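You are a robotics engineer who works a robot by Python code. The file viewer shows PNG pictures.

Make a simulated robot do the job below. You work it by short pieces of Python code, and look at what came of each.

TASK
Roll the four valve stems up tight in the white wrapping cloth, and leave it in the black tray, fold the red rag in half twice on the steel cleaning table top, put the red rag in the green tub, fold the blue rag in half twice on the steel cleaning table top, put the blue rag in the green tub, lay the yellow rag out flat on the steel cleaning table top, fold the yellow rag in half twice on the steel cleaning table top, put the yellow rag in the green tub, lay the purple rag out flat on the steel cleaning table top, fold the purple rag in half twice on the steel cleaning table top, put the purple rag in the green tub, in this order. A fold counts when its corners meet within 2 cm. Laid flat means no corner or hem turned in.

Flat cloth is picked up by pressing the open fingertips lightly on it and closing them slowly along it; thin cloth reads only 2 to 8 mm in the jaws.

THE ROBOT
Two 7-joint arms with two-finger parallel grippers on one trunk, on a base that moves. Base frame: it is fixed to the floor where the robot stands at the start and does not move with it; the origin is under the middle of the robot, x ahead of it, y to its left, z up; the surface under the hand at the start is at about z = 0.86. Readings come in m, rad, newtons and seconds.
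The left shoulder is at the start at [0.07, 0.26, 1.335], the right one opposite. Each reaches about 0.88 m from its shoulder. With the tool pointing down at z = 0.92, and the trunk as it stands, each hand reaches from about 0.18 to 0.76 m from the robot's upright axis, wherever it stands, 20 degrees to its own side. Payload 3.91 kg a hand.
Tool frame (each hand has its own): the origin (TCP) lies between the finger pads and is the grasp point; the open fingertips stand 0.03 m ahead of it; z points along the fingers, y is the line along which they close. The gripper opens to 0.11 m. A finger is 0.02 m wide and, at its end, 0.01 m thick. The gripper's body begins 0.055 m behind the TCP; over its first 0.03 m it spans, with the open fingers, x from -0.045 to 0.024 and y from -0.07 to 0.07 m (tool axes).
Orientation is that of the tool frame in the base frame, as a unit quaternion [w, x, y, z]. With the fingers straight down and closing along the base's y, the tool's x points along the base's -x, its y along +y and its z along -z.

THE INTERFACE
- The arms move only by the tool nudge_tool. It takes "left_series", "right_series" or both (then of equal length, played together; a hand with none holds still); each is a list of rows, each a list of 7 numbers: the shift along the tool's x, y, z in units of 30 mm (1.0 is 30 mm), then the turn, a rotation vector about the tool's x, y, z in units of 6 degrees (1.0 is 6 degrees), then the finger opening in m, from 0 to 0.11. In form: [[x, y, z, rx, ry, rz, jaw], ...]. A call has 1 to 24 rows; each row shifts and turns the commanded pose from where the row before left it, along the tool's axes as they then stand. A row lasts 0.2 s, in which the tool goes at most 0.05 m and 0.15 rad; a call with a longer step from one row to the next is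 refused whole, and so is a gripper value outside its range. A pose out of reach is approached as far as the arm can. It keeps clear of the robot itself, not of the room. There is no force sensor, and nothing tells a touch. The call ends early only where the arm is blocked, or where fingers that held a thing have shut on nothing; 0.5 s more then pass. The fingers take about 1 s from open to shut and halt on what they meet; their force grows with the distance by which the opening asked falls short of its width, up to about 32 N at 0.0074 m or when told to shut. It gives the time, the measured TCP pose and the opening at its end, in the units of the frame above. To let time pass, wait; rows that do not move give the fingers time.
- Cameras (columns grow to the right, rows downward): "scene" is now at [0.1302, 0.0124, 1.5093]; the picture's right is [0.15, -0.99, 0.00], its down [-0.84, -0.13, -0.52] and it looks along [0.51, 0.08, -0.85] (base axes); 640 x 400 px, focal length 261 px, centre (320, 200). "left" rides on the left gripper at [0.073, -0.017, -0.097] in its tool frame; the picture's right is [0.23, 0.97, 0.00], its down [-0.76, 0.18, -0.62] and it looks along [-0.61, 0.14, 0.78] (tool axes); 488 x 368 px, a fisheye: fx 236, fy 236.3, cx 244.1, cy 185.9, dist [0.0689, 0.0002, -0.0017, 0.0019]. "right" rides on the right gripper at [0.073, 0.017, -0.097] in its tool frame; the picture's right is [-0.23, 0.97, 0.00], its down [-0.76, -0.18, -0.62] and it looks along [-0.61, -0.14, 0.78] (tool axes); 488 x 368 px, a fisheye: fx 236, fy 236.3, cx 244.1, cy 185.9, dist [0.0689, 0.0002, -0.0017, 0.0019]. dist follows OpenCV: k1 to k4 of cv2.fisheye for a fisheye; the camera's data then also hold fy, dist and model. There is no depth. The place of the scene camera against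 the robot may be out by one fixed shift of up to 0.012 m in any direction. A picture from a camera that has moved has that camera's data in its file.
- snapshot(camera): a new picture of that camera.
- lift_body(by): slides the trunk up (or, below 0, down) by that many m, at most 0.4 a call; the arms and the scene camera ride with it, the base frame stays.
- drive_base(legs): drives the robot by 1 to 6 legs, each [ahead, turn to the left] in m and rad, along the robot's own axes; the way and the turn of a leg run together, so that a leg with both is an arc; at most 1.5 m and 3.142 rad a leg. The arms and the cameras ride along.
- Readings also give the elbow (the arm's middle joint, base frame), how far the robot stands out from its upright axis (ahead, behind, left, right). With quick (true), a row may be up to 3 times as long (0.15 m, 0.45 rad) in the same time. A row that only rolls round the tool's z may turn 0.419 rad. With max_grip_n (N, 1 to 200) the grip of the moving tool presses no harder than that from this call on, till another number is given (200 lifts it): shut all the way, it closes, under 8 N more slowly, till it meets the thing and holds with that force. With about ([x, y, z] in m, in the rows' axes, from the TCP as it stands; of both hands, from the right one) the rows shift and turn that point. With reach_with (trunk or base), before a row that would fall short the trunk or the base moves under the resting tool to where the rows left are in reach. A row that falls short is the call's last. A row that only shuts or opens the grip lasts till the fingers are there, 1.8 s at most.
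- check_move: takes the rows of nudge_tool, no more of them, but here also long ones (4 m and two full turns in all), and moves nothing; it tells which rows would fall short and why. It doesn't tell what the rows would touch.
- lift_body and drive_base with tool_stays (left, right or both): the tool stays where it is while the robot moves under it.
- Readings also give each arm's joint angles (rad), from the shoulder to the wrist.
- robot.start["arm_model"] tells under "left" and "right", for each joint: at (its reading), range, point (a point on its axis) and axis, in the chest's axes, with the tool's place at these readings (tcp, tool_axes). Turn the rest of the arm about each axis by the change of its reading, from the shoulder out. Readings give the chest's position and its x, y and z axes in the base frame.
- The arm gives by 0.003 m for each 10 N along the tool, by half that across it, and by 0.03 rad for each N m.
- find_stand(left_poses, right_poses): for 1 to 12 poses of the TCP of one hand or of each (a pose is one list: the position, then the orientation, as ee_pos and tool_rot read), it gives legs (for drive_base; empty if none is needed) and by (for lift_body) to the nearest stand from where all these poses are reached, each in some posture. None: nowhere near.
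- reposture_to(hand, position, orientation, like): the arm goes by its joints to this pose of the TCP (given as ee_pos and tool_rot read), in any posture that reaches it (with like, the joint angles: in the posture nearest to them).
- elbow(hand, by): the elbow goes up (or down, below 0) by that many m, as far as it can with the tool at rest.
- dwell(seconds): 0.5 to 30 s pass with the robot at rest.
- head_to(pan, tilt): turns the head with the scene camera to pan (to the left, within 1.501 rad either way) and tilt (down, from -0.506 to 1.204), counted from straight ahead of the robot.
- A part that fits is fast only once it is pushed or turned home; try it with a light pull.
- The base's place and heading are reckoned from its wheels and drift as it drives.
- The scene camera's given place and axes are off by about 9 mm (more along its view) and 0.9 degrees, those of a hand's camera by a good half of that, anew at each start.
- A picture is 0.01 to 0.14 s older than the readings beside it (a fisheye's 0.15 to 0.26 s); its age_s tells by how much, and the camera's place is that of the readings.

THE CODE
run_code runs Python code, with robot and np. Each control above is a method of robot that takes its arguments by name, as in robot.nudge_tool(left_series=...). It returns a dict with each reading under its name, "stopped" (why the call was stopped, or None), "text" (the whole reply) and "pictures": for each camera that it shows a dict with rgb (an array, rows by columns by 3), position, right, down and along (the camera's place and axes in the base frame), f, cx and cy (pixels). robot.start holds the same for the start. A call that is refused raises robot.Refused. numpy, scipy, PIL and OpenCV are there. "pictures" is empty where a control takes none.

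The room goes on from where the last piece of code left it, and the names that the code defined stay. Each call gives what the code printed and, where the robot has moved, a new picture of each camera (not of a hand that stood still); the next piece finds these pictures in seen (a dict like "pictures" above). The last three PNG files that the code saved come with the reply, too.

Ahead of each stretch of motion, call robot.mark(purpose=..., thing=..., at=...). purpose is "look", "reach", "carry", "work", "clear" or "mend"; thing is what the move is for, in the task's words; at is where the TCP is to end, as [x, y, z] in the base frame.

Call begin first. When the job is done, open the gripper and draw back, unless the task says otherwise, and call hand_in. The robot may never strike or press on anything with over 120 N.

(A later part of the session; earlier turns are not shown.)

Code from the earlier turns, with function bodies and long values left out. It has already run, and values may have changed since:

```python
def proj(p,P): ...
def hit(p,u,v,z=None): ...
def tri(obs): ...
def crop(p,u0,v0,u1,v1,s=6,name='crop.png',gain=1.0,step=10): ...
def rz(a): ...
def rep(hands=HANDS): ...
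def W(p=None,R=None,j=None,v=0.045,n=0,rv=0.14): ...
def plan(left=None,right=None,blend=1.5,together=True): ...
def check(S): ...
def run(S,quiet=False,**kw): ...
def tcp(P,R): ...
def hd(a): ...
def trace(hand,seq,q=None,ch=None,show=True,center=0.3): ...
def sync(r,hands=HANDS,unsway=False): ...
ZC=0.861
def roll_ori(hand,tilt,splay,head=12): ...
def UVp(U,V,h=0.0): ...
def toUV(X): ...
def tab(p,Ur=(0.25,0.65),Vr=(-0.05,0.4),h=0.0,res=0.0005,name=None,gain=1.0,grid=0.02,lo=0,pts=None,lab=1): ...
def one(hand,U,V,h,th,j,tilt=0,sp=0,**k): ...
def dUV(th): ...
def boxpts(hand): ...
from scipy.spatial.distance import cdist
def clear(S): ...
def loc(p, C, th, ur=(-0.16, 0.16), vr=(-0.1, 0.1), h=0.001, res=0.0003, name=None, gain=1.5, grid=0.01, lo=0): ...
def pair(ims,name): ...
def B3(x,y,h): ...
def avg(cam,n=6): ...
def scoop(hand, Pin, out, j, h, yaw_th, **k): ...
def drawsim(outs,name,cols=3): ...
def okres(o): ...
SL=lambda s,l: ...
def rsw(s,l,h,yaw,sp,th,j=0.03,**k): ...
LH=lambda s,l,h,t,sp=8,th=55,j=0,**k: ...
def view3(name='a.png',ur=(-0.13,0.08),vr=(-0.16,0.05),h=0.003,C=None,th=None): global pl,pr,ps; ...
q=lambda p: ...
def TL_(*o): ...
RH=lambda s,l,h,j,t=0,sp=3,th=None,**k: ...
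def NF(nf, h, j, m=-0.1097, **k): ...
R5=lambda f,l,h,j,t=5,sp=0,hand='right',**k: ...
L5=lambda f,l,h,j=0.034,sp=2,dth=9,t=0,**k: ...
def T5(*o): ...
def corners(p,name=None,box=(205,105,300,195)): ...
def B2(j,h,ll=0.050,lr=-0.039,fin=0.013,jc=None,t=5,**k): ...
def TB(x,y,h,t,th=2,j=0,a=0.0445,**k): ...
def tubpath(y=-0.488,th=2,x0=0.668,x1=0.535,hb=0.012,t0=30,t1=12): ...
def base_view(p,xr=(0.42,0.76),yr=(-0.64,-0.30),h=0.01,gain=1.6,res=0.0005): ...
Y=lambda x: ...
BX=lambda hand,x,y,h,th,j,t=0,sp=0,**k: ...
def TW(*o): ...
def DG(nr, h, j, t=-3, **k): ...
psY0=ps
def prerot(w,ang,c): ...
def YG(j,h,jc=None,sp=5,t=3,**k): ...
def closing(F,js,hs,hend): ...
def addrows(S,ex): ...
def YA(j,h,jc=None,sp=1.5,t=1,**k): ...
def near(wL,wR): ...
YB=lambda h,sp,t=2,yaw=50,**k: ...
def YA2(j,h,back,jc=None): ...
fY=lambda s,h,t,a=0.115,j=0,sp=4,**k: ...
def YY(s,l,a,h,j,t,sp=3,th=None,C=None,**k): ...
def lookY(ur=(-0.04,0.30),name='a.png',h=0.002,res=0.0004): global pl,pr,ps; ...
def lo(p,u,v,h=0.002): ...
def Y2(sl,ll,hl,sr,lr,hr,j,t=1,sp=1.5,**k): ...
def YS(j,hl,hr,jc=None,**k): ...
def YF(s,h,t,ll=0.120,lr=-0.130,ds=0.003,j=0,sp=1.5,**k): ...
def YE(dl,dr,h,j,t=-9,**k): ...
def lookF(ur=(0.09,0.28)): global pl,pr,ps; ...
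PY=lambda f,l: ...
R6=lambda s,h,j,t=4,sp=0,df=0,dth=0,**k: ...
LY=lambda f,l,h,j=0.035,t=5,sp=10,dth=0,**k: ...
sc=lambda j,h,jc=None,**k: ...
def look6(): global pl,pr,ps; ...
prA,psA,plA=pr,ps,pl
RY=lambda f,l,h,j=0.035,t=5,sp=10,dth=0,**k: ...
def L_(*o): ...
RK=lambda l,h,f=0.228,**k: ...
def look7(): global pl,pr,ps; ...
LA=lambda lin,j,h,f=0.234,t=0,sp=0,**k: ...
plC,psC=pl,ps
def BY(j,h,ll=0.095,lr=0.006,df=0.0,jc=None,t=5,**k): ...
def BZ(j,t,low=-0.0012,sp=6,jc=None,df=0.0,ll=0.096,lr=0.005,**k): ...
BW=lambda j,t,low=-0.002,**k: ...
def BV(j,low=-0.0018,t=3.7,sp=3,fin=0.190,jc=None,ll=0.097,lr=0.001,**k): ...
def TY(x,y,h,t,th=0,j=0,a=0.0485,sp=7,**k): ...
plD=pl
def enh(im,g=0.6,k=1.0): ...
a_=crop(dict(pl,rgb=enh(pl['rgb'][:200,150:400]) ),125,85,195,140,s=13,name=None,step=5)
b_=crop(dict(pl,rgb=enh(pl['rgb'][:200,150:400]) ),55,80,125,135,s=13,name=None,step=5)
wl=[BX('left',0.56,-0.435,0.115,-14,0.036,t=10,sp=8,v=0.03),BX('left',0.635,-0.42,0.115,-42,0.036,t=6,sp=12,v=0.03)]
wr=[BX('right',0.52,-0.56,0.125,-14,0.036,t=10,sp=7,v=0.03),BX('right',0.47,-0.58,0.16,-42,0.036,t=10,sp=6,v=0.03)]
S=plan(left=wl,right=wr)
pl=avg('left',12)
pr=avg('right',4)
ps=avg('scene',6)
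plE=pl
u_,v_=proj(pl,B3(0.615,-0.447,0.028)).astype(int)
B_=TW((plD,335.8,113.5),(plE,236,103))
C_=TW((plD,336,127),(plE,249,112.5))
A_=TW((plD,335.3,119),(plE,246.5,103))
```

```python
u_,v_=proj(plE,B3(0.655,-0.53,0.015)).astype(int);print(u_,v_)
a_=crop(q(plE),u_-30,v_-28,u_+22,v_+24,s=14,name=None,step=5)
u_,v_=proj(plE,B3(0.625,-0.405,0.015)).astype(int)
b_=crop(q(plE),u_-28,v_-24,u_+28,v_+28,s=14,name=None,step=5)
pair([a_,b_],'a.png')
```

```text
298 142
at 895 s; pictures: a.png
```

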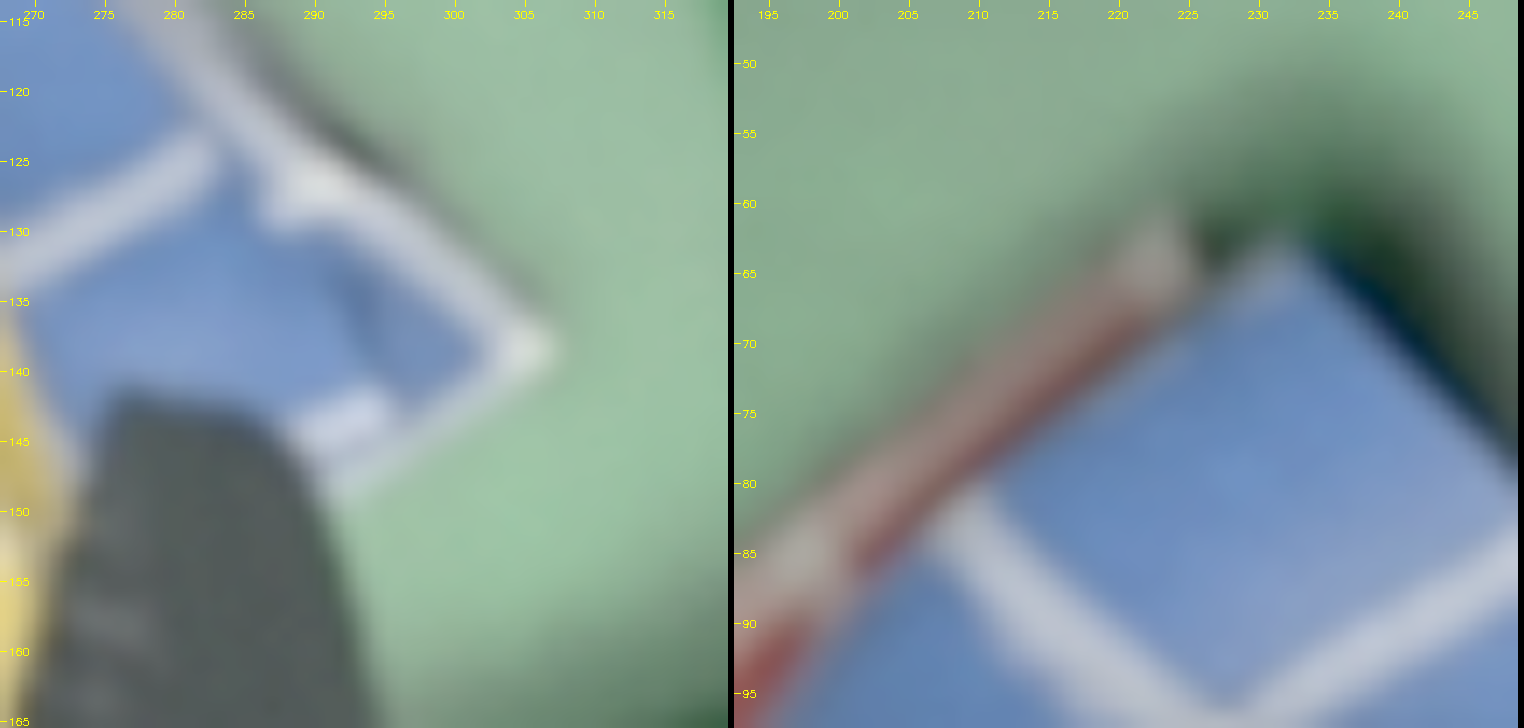

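```python
pair([tab(q(p),Ur=(0.55,0.85),Vr=(0.33,0.60),h=0.005,res=0.0005,gain=1.15) for p in (psC,plA,psY0)],'a.png')
pair([crop(q(plA),355,130,460,245,s=7,name=None),crop(q(psC),255,110,315,172,s=13,name=None)],'b.png')
print(toUV(B3(0.1283,-0.0427,0)),[toUV(hit(psC,u,v,ZC)).round(3) for u,v in((142,208),(278,92),(305,327))])
```

```text
[ 0.1166 -0.0684  0.    ] [array([0.265, 0.636, 0.   ]), array([0.898, 0.626, 0.   ]), array([0.263, 0.062, 0.   ])]
at 895 s; pictures: a.png, b.png
```

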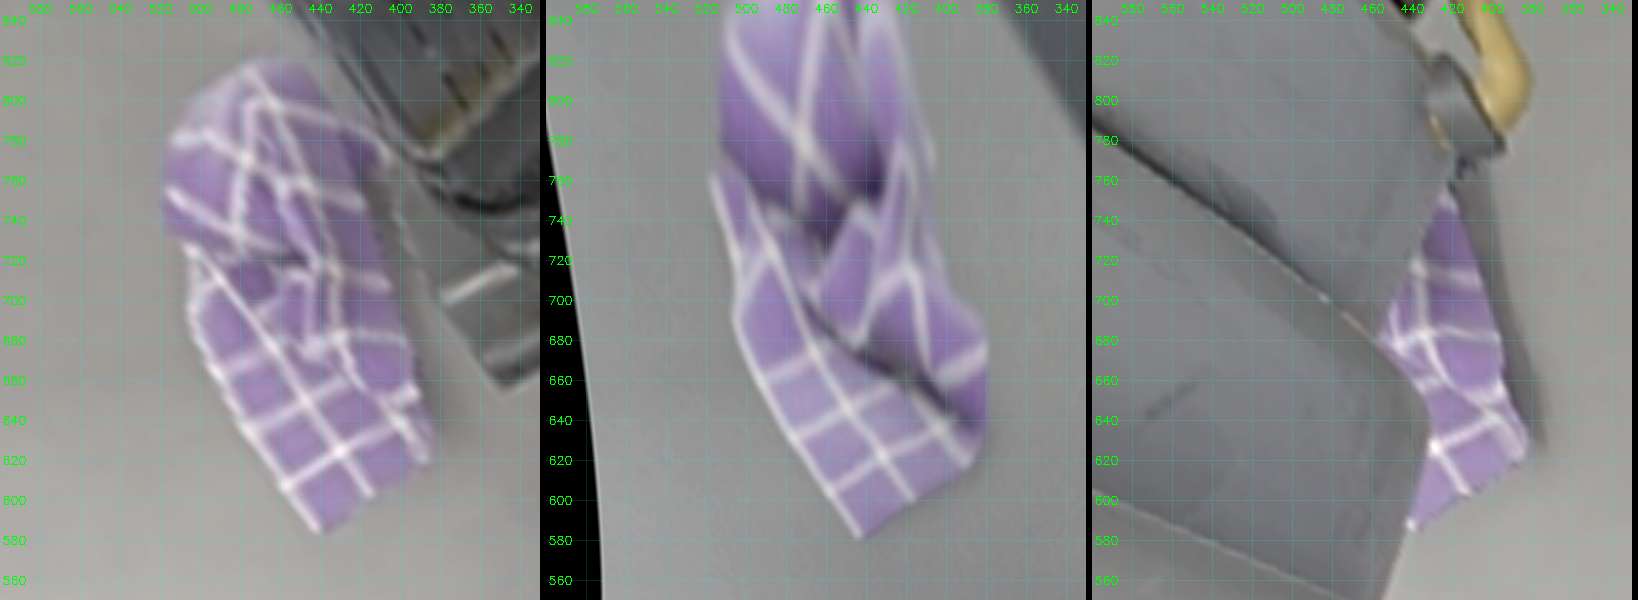

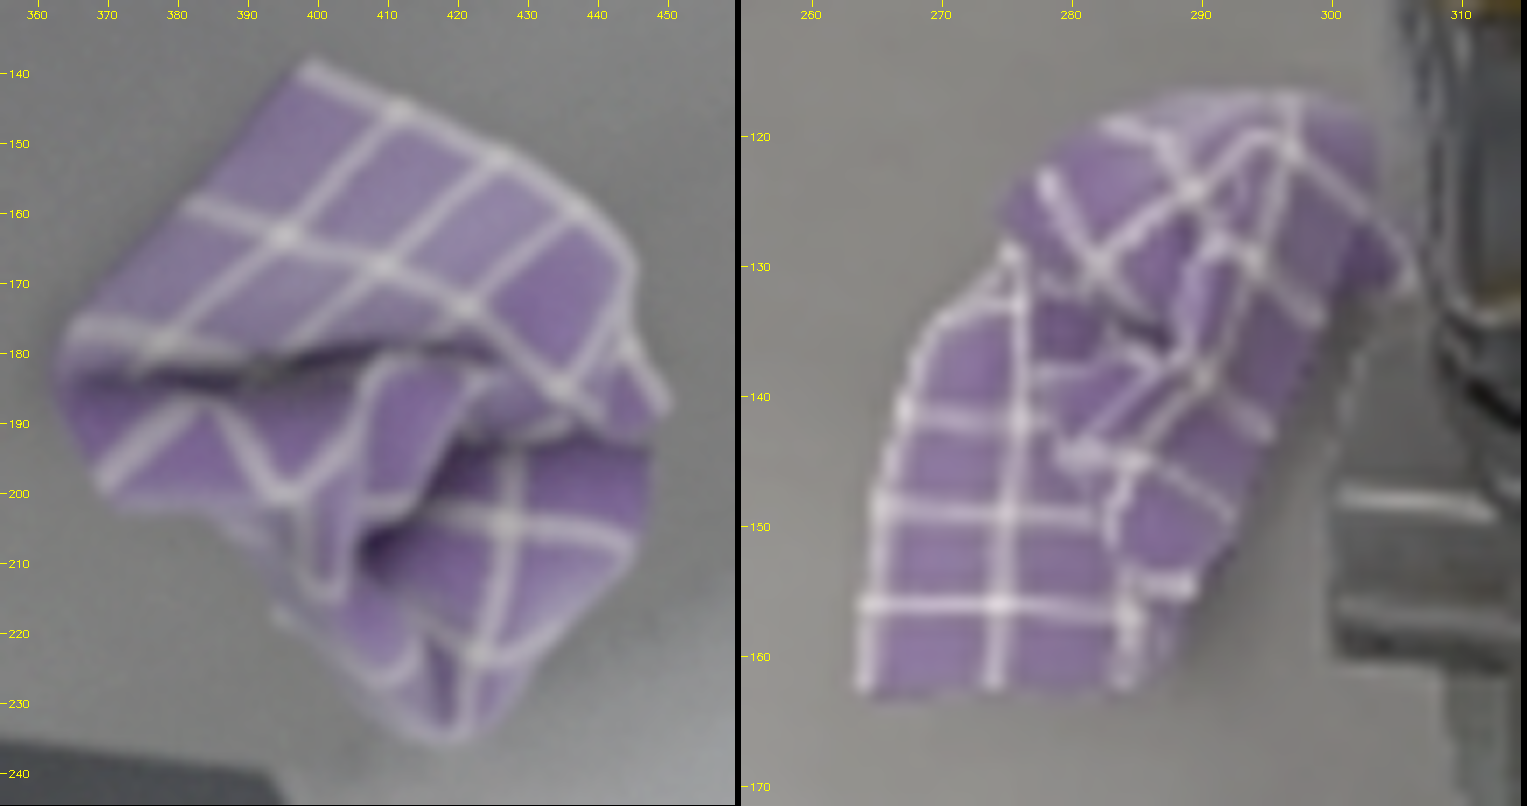

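```python
robot.mark(purpose='reach',thing='purple rag',at=[float(x) for x in UVp(0.59,0.44,0.05)])
r=robot.drive_base(legs=[[-0.2355,0.0],[0.0,1.57]]);print(r['stopped'],r['robot x, y, heading']);sync(r,unsway=True);rep()
b=r['robot x, y, heading'];print(toUV([b[0],b[1],0]),np.degrees(b[2]))
ps=avg('scene',8);pl=avg('left',5);pr=avg('right',5);psP0,plP0,prP0=ps,pl,pr
pair([tab(q(p),Ur=(0.55,0.85),Vr=(0.33,0.60),h=0.005,res=0.0005,gain=1.15) for p in (ps,pl,pr)],'a.png')
```

```text
None [-0.0456, 0.1146, 0.813]
left p=[0.3297 0.6232 1.0047] err_mm=[ 0.7 -0.2 -0.1] rot_err=0.001 gap=0.0357 q=[ 1.62  0.19 -1.99  1.27 -0.96  0.16  1.16]
right p=[0.4947 0.45   1.0504] err_mm=[ 0.7 -0.2 -0.3] rot_err=0.001 gap=0.0357 q=[ 1.67  0.38 -1.84  1.48 -1.17  0.    1.08]
t=900.6 stopped=None chest=[-0.0421, 0.1162, 1.3355]
[-0.0208  0.1216 -0.861 ] 46.581468744135925
at 901 s; pictures: scene, right, left, a.png
```

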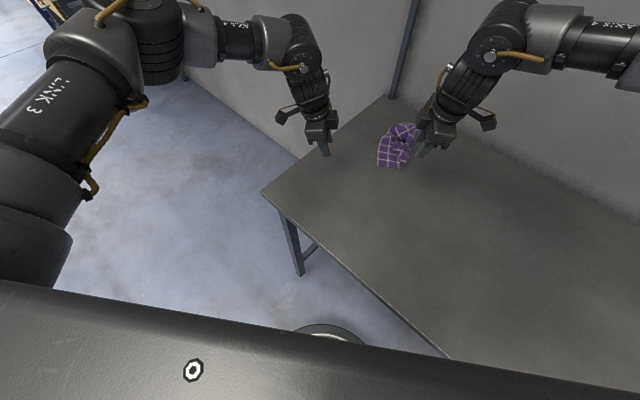

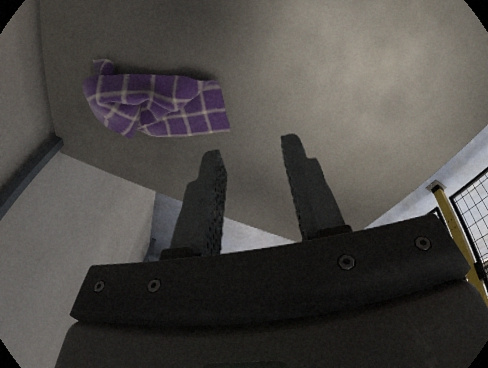

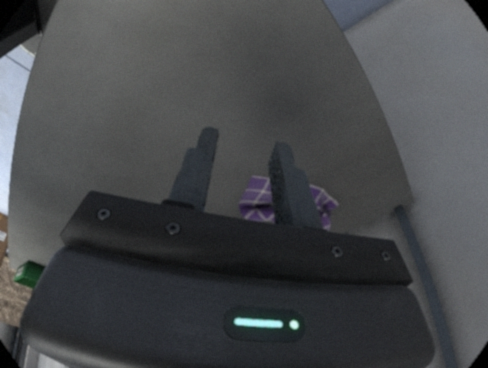

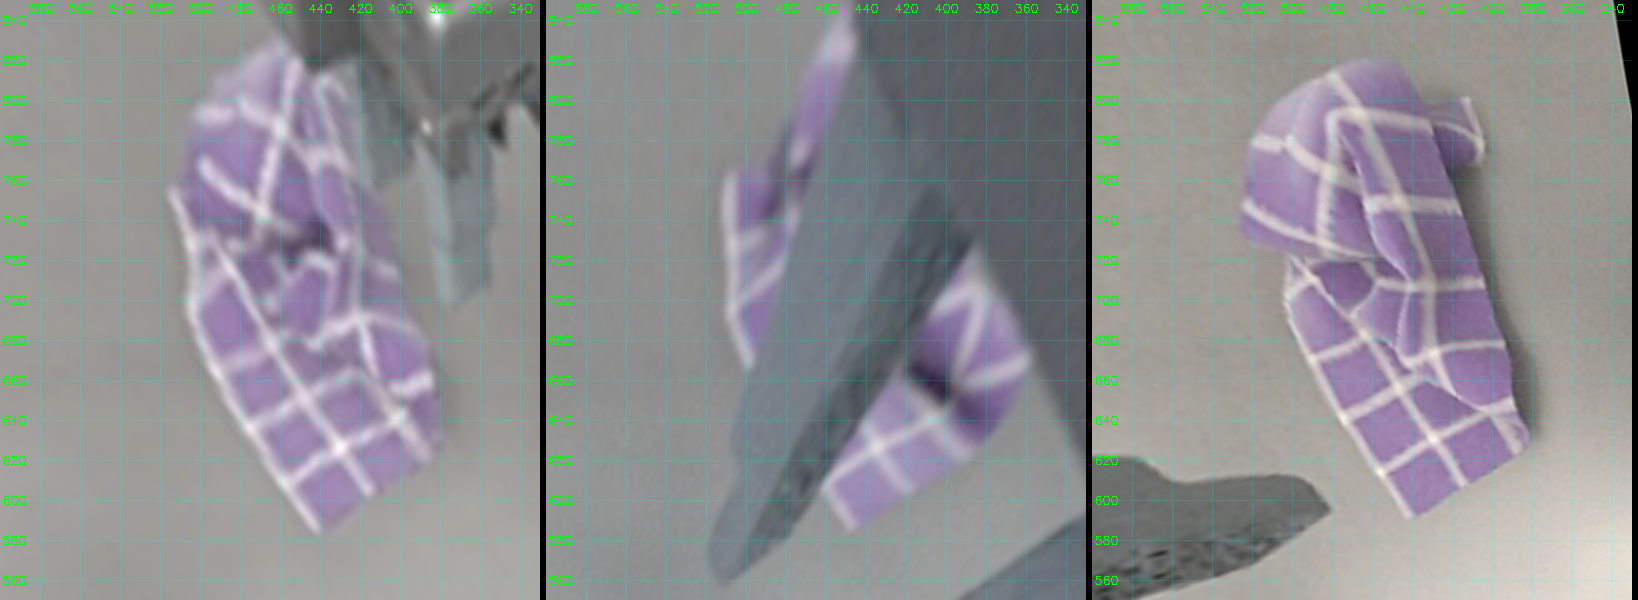

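```python
r=robot.drive_base(legs=[[0.16,0.0]]);print(r['stopped'],r['robot x, y, heading']);sync(r,unsway=True);rep()
b=r['robot x, y, heading'];print(toUV([b[0],b[1],0]),np.degrees(b[2]))
ps=avg('scene',8);pl=avg('left',6);pr=avg('right',8);psP1,plP1,prP1=ps,pl,pr
crop(q(prP0),75,45,240,150,s=8,name='a.png')
pair([tab(q(p),Ur=(0.55,0.85),Vr=(0.33,0.60),h=0.005,res=0.0005,gain=1.15) for p in (ps,pl,pr)],'b.png')
```

```text
None [0.0657, 0.2345, 0.808]
left p=[0.439  0.7362 1.0055] err_mm=[-0.6 -0.8  0.7] rot_err=0.001 gap=0.0357 q=[ 1.62  0.19 -1.99  1.27 -0.96  0.16  1.16]
right p=[0.6034 0.5622 1.0513] err_mm=[-0.7 -0.8  0.6] rot_err=0.001 gap=0.0357 q=[ 1.67  0.38 -1.84  1.48 -1.17  0.    1.08]
t=902.8 stopped=None chest=[0.065, 0.2302, 1.3356]
[ 0.113   0.2157 -0.861 ] 46.29498984657052
at 903 s; pictures: scene, right, left, a.png, b.png
```

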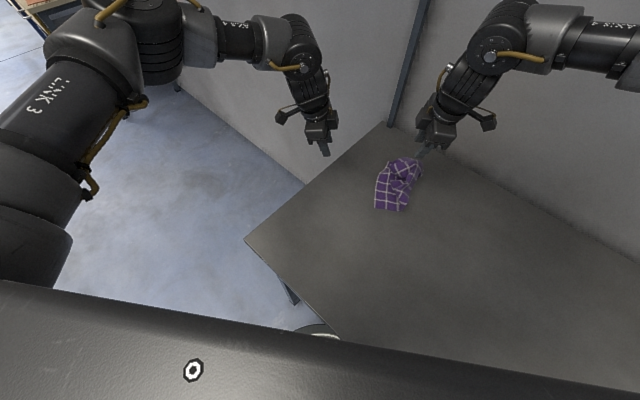

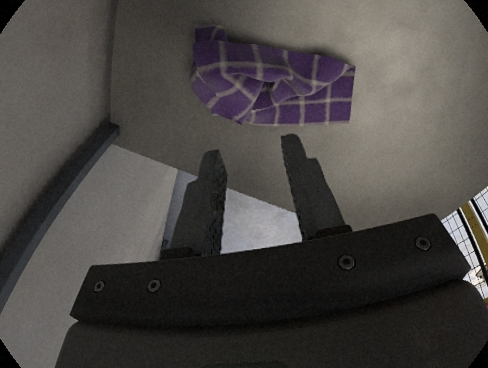

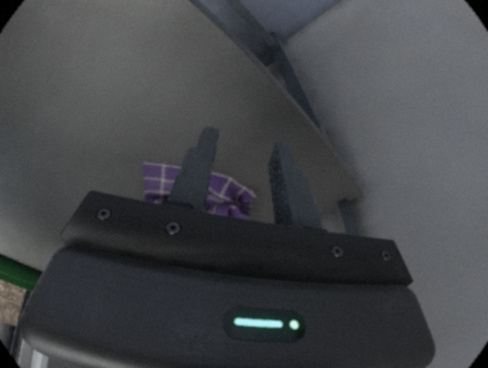

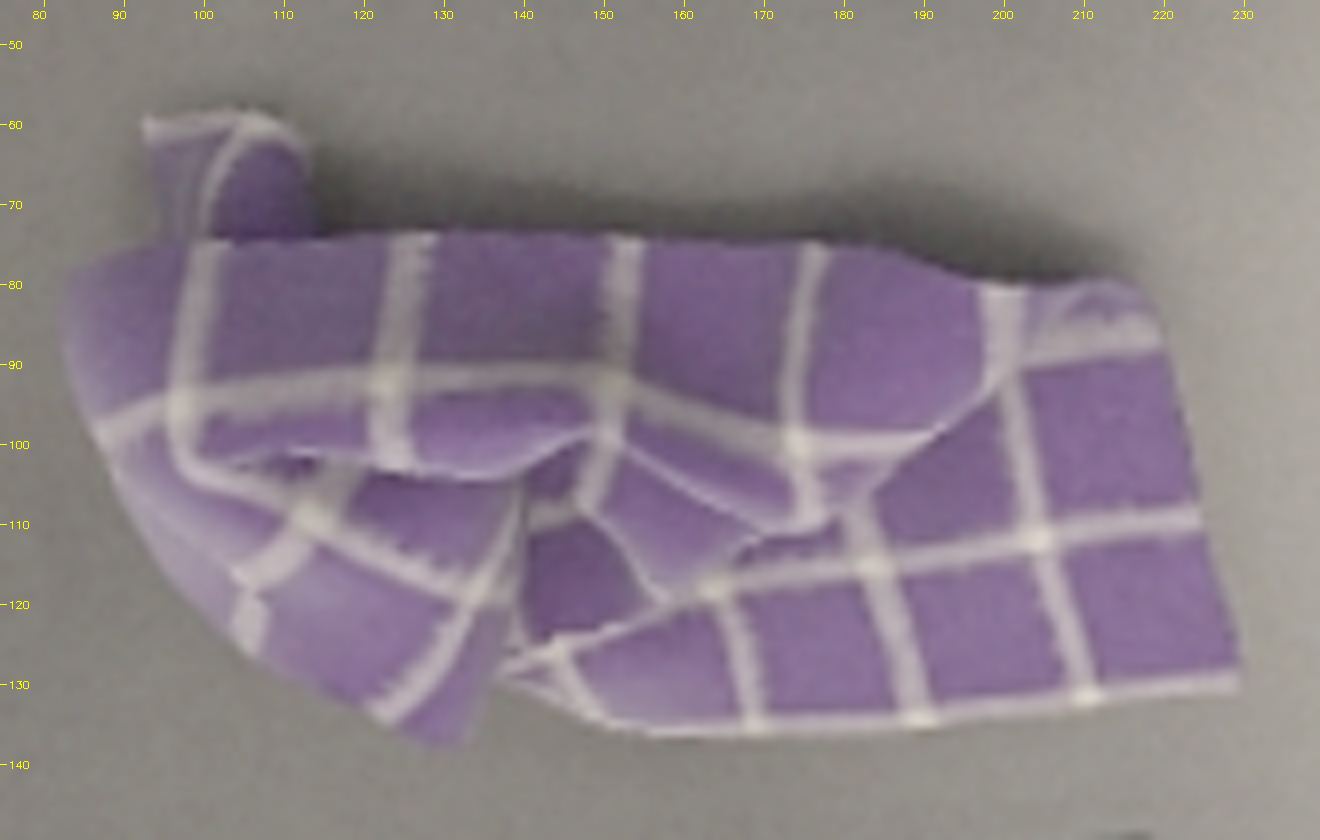

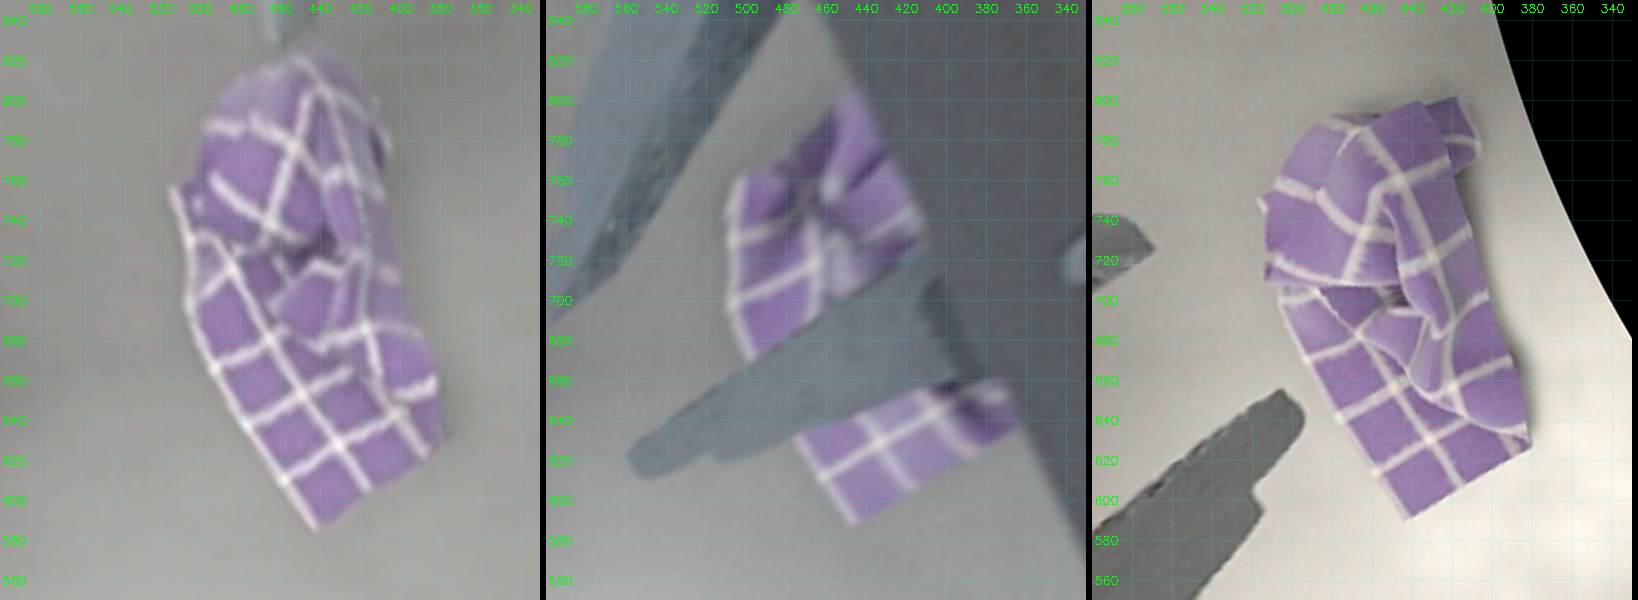

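```python
crop(q(prP1),180,15,365,135,s=8,name='a.png')
pair([crop(q(psP1),368,150,428,215,s=13,name=None,step=5),crop(q(plP1),135,150,265,225,s=7,name=None)],'b.png')
print(toUV(prP0['position']),toUV(prP1['position']))
```

```text
[0.6026 0.2554 0.2696] [0.732  0.3425 0.2705]
at 903 s; pictures: a.png, b.png
```

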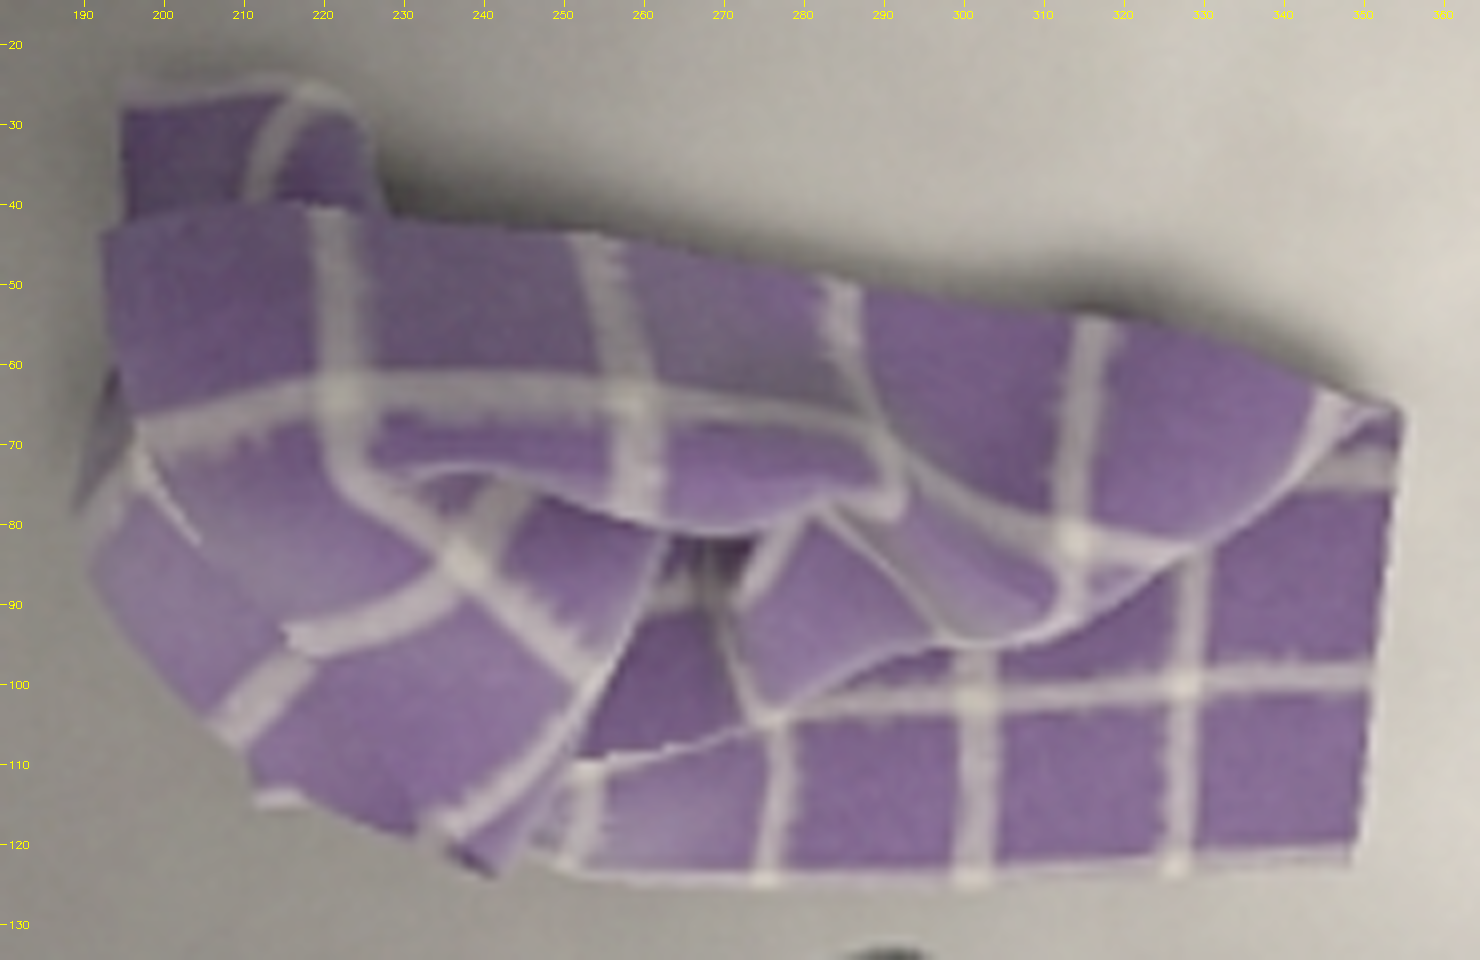

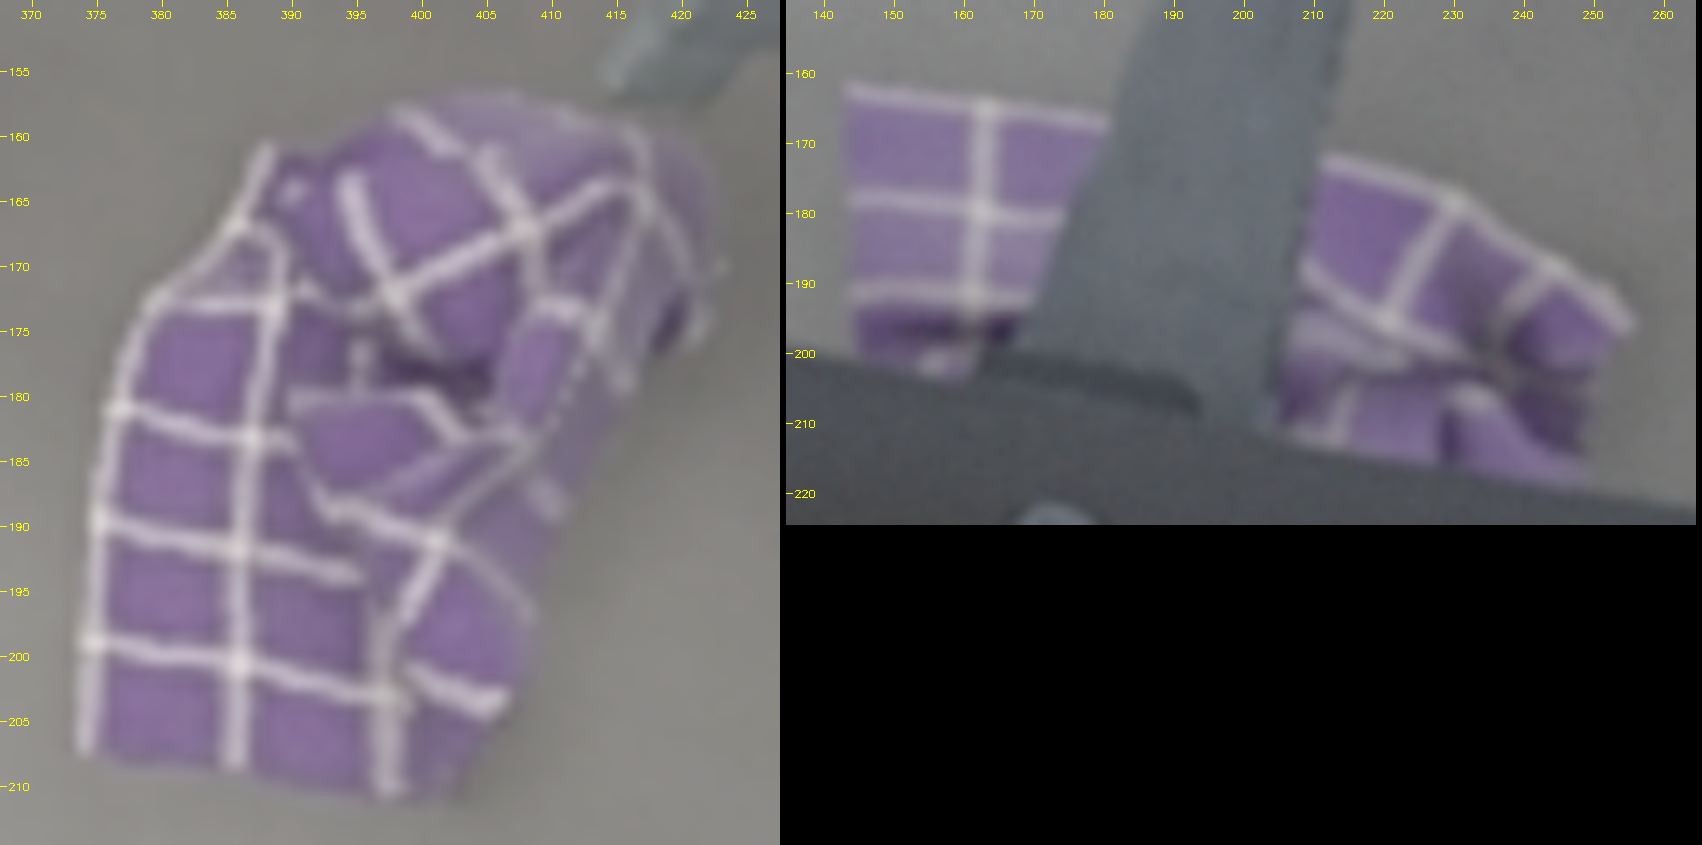

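```python
pts={'P2':((192.5,43),(83,78.5)),'h7':((221,40),(100,74.5)),'h6':((254,43.5),(126,73.5)),'h5':((285,49),(153,74)),'h4':((316,53.5),(176,74.5)),'x77':((222,63.5),(97,94)),'x67':((259,64),(123,93)),'e7':((196.5,67.5),(87.5,98.5)),'P4':((194.5,24.5),(92.5,59.5)),'f1':((218,25),(106,59)),'P1':((348.5,122.5),(229.5,130.5)),'P1b':((350.5,99),(224.5,109)),'P1c':((326.5,123),(210,132))}
PT={}
for k,(a,b) in pts.items():
    X,e=tri([(prP1,*a),(prP0,*b)]);PT[k]=X;print(k,np.round(toUV(X)*1000,1),[float(x) for x in e])
print([np.round(toUV(hit(p,u,v,ZC+0.002))*1000,1) for p,u,v in((prP1,348.5,122.5),(plP1,143,161),(psP1,373.3,207.7),(prP1,350.5,99),(prP1,326.5,123.5))])
print(np.linalg.norm(PT['P2']-PT['h7']),np.linalg.norm(PT['P2']-PT['e7']),np.linalg.norm(PT['h7']-PT['h6']))
```

```text
P2 [791.7 423.6  37.9] [0.0007, 0.0007]
h7 [766.1 410.9  36.3] [0.0008, 0.0008]
h6 [735.7 404.4  25.4] [0.0006, 0.0006]
h5 [704.7 398.7  15. ] [0.0005, 0.0005]
h4 [675.  387.2  18.1] [0.0006, 0.0006]
x77 [755.2 424.4  57.7] [0.0013, 0.0013]
x67 [723.4 413.9  51.7] [0.0002, 0.0002]
e7 [778.3 443.3  47.5] [0.0001, 0.0001]
P4 [805.2 415.6  -0.3] [0.0007, 0.0007]
f1 [779.2 405.7   4.9] [0.0008, 0.0008]
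P1 [590.  443.3   4.4] [0.0008, 0.0008]
P1b [607.1 415.9   3.2] [0.0009, 0.0009]
P1c [614.1 458.5   4.2] [0.0009, 0.0009]
[array([588.1, 444.9,   2. ]), array([587.5, 444.8,   2. ]), array([585.4, 443.9,   2. ]), array([605.9, 416.9,   2. ]), array([612. , 460.8,   2. ])]
0.0286002804105852 0.025693466815202355 0.03290554961251661
at 903 s; pictures: none, as the robot has not moved
```

```python
print([toUV(hit(prP1,u,v,ZC)).round(3) for u,v in((115,10),(112,60),(111,112))],[toUV(hit(psP1,u,v,ZC)).round(3) for u,v in((383,123),(500,186),(620,252))])
P2=toUV(PT['P2']);P1=np.array([0.588,0.4448])
def GP(x,z,j,t=55,th=102,sp=-8,u=0.7835,v0=0.4195,**k):
    # x inward from the hem, z height of the LOWER finger's inner tip edge
    R=roll_ori('right',t,sp,head=th);n=R[:,1]*np.sign(R[2,1]);L=UVp(*(np.array([u,v0])+x*dUV(th)),z)
    return W(tcp(L+n*j/2,R),R,j,**k)
def maxU(w,hand='right'): 
    P=w['p']+boxpts(hand)@w['R'].T;return round(float((P@hd(12)).max()),3),round(float(P[:,2].min()-ZC),3)
for th,sp in((102,-8),(102,-4),(106,-10),(110,-14)):
    w=GP(0.012,0.024,0.05,th=th,sp=sp);print(th,sp,maxU(w),toUV(w['p']-0.23*w['R'][:,2]).round(3), np.round(toUV(w['R'][:,0]+[0,0,ZC]),2))
wr=[one('right',0.745,0.35,0.13,75,0.05,tilt=32,sp=-2,v=0.03),GP(-0.045,0.05,0.05,v=0.03),GP(-0.018,0.024,0.05),GP(0.012,0.024,0.05),GP(0.014,0.046,0.0)]
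S=plan(right=wr);print(len(S['right']),check(S));np.set_printoptions(precision=2);print(trace('right',S['right'],show=False)[::2]);np.set_printoptions(precision=4)
print(max(maxU(dict(p=p,R=R))[0] for p,R,j in S['right']))
```

```text
[array([0.906, 0.427, 0.   ]), array([0.904, 0.494, 0.   ]), array([0.903, 0.58 , 0.   ])] [array([0.892, 0.632, 0.   ]), array([0.909, 0.211, 0.   ]), array([ 0.918, -0.104,  0.   ])]
102 -8 (0.863, 0.019) [0.747 0.235 0.192] [ 0.99 -0.11  0.08]
102 -4 (0.871, 0.02) [0.765 0.233 0.193] [ 1.   -0.06  0.04]
106 -10 (0.865, 0.019) [0.751 0.233 0.191] [ 0.99 -0.07  0.1 ]
110 -14 (0.864, 0.019) [0.746 0.232 0.189] [ 0.99 -0.06  0.14]
12 every row is in reach
[[ 1.71  0.39 -1.94  1.53 -1.08  0.    1.09  0.09  0.  ]
 [ 1.62  0.58 -1.86  1.72 -1.01 -0.25  0.84  0.15  0.  ]
 [ 1.42  0.79 -1.66  1.84 -0.91 -0.44  0.42  0.23  0.  ]
 [ 1.09  0.87 -1.38  1.74 -0.65 -0.38 -0.13  0.27  0.  ]
 [ 0.86  0.83 -1.19  1.54 -0.47 -0.12 -0.56  0.2   0.  ]
 [ 0.81  0.67 -1.1   1.33 -0.47 -0.05 -0.72  0.08  0.  ]]
0.863
at 903 s; pictures: scene
```

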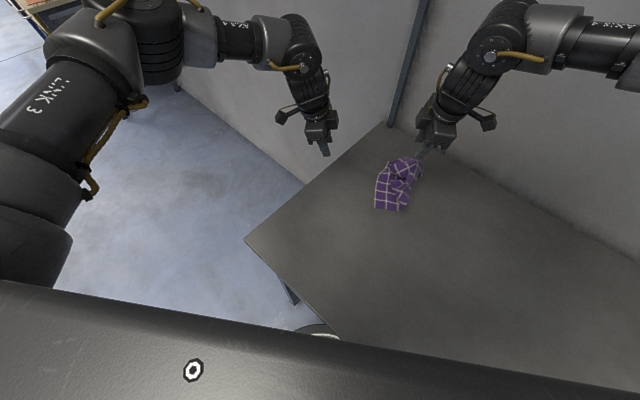

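```python
thP=45.7;PinL=P1+0.0235*dUV(thP)-0.008*dUV(thP+90)
def LP(j,h,jc=None,t=1,sp=1.5,back=0.0,**k):
    w=scoop('left',PinL-back*dUV(thP),thP+180,j,h,thP,tilt=t,sp=sp,**k)
    if jc is not None: w['j']=jc
    return w
GQ=lambda x,z,j,**k:GP(x,z,j,sp=-6,**k)
wr=[one('right',0.745,0.36,0.125,74,0.045,tilt=31,sp=-1,v=0.03),GQ(-0.045,0.048,0.05,v=0.03),GQ(-0.028,0.027,0.05,v=0.015)]
wl=[one('left',0.585,0.52,0.085,thP,0.036,tilt=3,sp=6,v=0.03),LP(0.036,0.04,v=0.025),LP(0.036,0.018,v=0.012)]
S=plan(left=wl,right=wr);print(len(S['right']),check(S),clear(S).min(),max(maxU(dict(p=p,R=R))[0] for p,R,j in S['right']));print(trace('left',S['left'],show=False)[-1].round(2))
assert 'every' in check(S)
robot.mark(purpose='reach',thing='purple rag',at=list(wr[-1]['p']))
run(S)
pl=avg('left',6);pr=avg('right',8);ps=avg('scene',4);prP2=pr
pair([crop(q(pr),130,80,330,230,s=5,name=None),loc(q(pl),P1,thP,ur=(-0.04,0.07),vr=(-0.06,0.03),h=0.002,res=0.00016,gain=1.1)],'a.png')
print(proj(pr,PT['P2']),proj(pr,PT['h7']),proj(pr,PT['e7']),proj(pr,PT['P4']))
```

```text
12 every row is in reach 0.084 0.867
[ 1.38 -0.32 -1.96  0.84 -1.18  0.06  1.21  0.02  0.  ]
left p=[0.4918 0.5551 0.9089] err_mm=[ 0.5 -0.8 -0.1] rot_err=0.003 gap=0.0357 q=[ 1.44 -0.33 -2.1   0.92 -1.07  0.17  1.32]
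right p=[0.6839 0.5347 0.9254] err_mm=[-0.1 -0.6 -0.2] rot_err=0.002 gap=0.0496 q=[ 1.21  0.76 -1.92  1.4   0.    0.08 -0.32]
t=905.5 stopped=None chest=[0.0665, 0.2309, 1.3345]
[245.2776 129.488 ] [266.1343 167.0194] [224.4228 147.1325] [291.7796  94.0997]
at 905 s; pictures: scene, right, left, a.png
```

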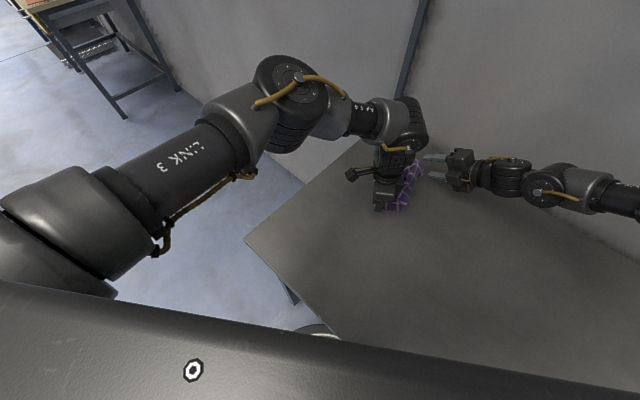

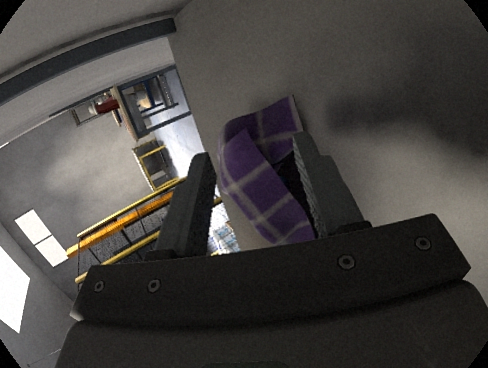

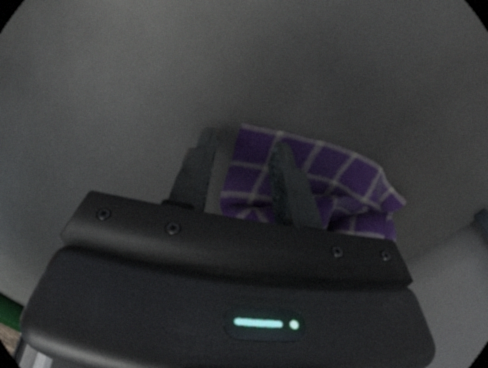

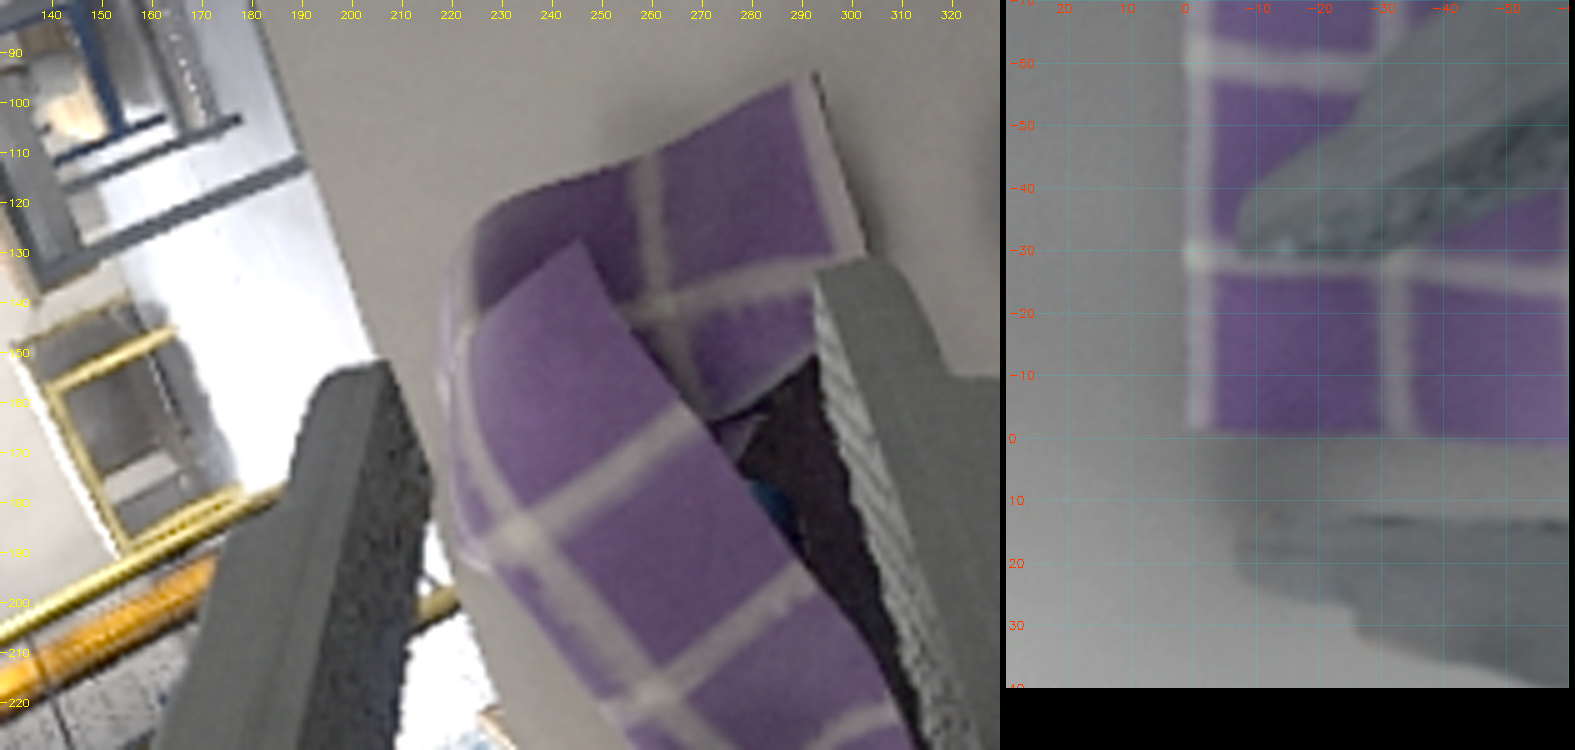

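```python
pr=avg('right',16)
im=pr['rgb'].astype(float);im2=(255*np.clip(im/110.,0,1)**0.6).astype(np.uint8)
crop(dict(pr,rgb=im2),235,130,335,250,s=8,name='a.png',step=5)
print(pr['rgb'][175:192:3,278:292:3].reshape(-1,3).tolist())
print(toUV(pr['position']))
for h in (0.0,0.005,0.01,0.02): print(h,toUV(hit(pr,284,181,ZC+h)).round(3))
```

```text
[[16, 11, 20], [4, 5, 7], [6, 4, 7], [9, 6, 9], [8, 6, 8], [36, 26, 46], [8, 12, 24], [3, 6, 14], [6, 5, 9], [7, 5, 7], [39, 26, 48], [30, 23, 41], [4, 7, 16], [1, 2, 7], [7, 6, 8], [38, 26, 46], [38, 26, 46], [16, 12, 25], [3, 2, 6], [12, 11, 13], [38, 25, 47], [36, 24, 44], [39, 28, 47], [6, 3, 11], [4, 3, 6], [36, 24, 45], [37, 24, 45], [36, 24, 45], [34, 25, 41], [3, 1, 6]]
[0.8415 0.2927 0.1114]
0.0 [0.723 0.443 0.   ]
0.005 [0.728 0.436 0.005]
0.01 [0.733 0.429 0.01 ]
0.02 [0.744 0.416 0.02 ]
at 905 s; pictures: a.png
```

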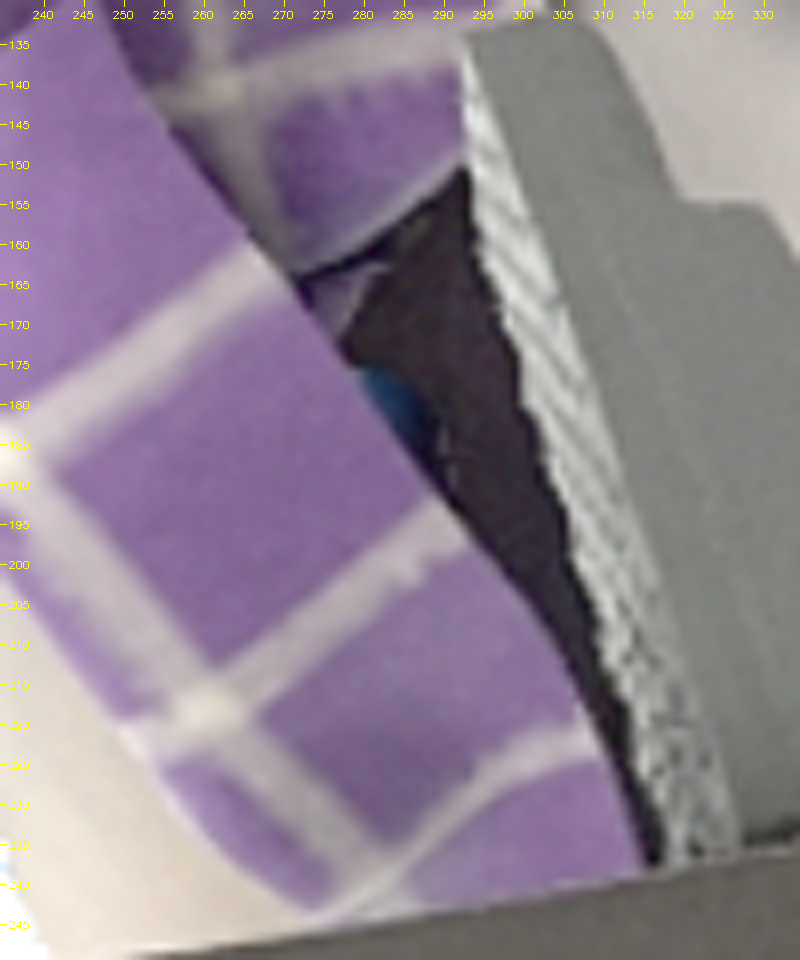

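```python
S=plan(left=[LP(0.036,0.006,v=0.008),LP(0.036,-0.0010,v=0.005)],blend=1.0)
S['left']+=[(w['p'],w['R'],w['j']) for w in (LP(0.030,-0.001),LP(0.024,-0.001),LP(0.018,-0.001),LP(0.012,-0.001))]
n=len(S['left']);Sr=plan(right=[GQ(0.0,0.026,0.05,v=0.008),GQ(0.015,0.026,0.05,v=0.005)],blend=1.0)['right'];print(n,len(Sr))
N=max(n,len(Sr));S['right']=Sr+[Sr[-1]]*(N-len(Sr));S['left']+=[S['left'][-1]]*(N-n)
print(check(S),clear(S).min());assert 'every' in check(S)
run(S)
pl=avg('left',5);pr=avg('right',8)
pair([crop(q(pl),200,100,310,200,s=7,name=None),crop(q(pr),170,70,330,230,s=5,name=None)],'a.png')
```

```text
8 8
every row is in reach 0.06
left p=[0.4999 0.5643 0.8915] err_mm=[ 0.2 -0.1  1.5] rot_err=0.007 gap=0.0105 q=[ 1.39 -0.38 -2.15  0.78 -1.04  0.22  1.25]
right p=[0.6744 0.5768 0.9244] err_mm=[-0.7 -0.6 -0.2] rot_err=0.003 gap=0.0496 q=[ 1.21  0.66 -1.9   1.31 -0.03  0.07 -0.3 ]
t=907.5 stopped=None chest=[0.0658, 0.231, 1.3346]
at 907 s; pictures: scene, right, left, a.png
```

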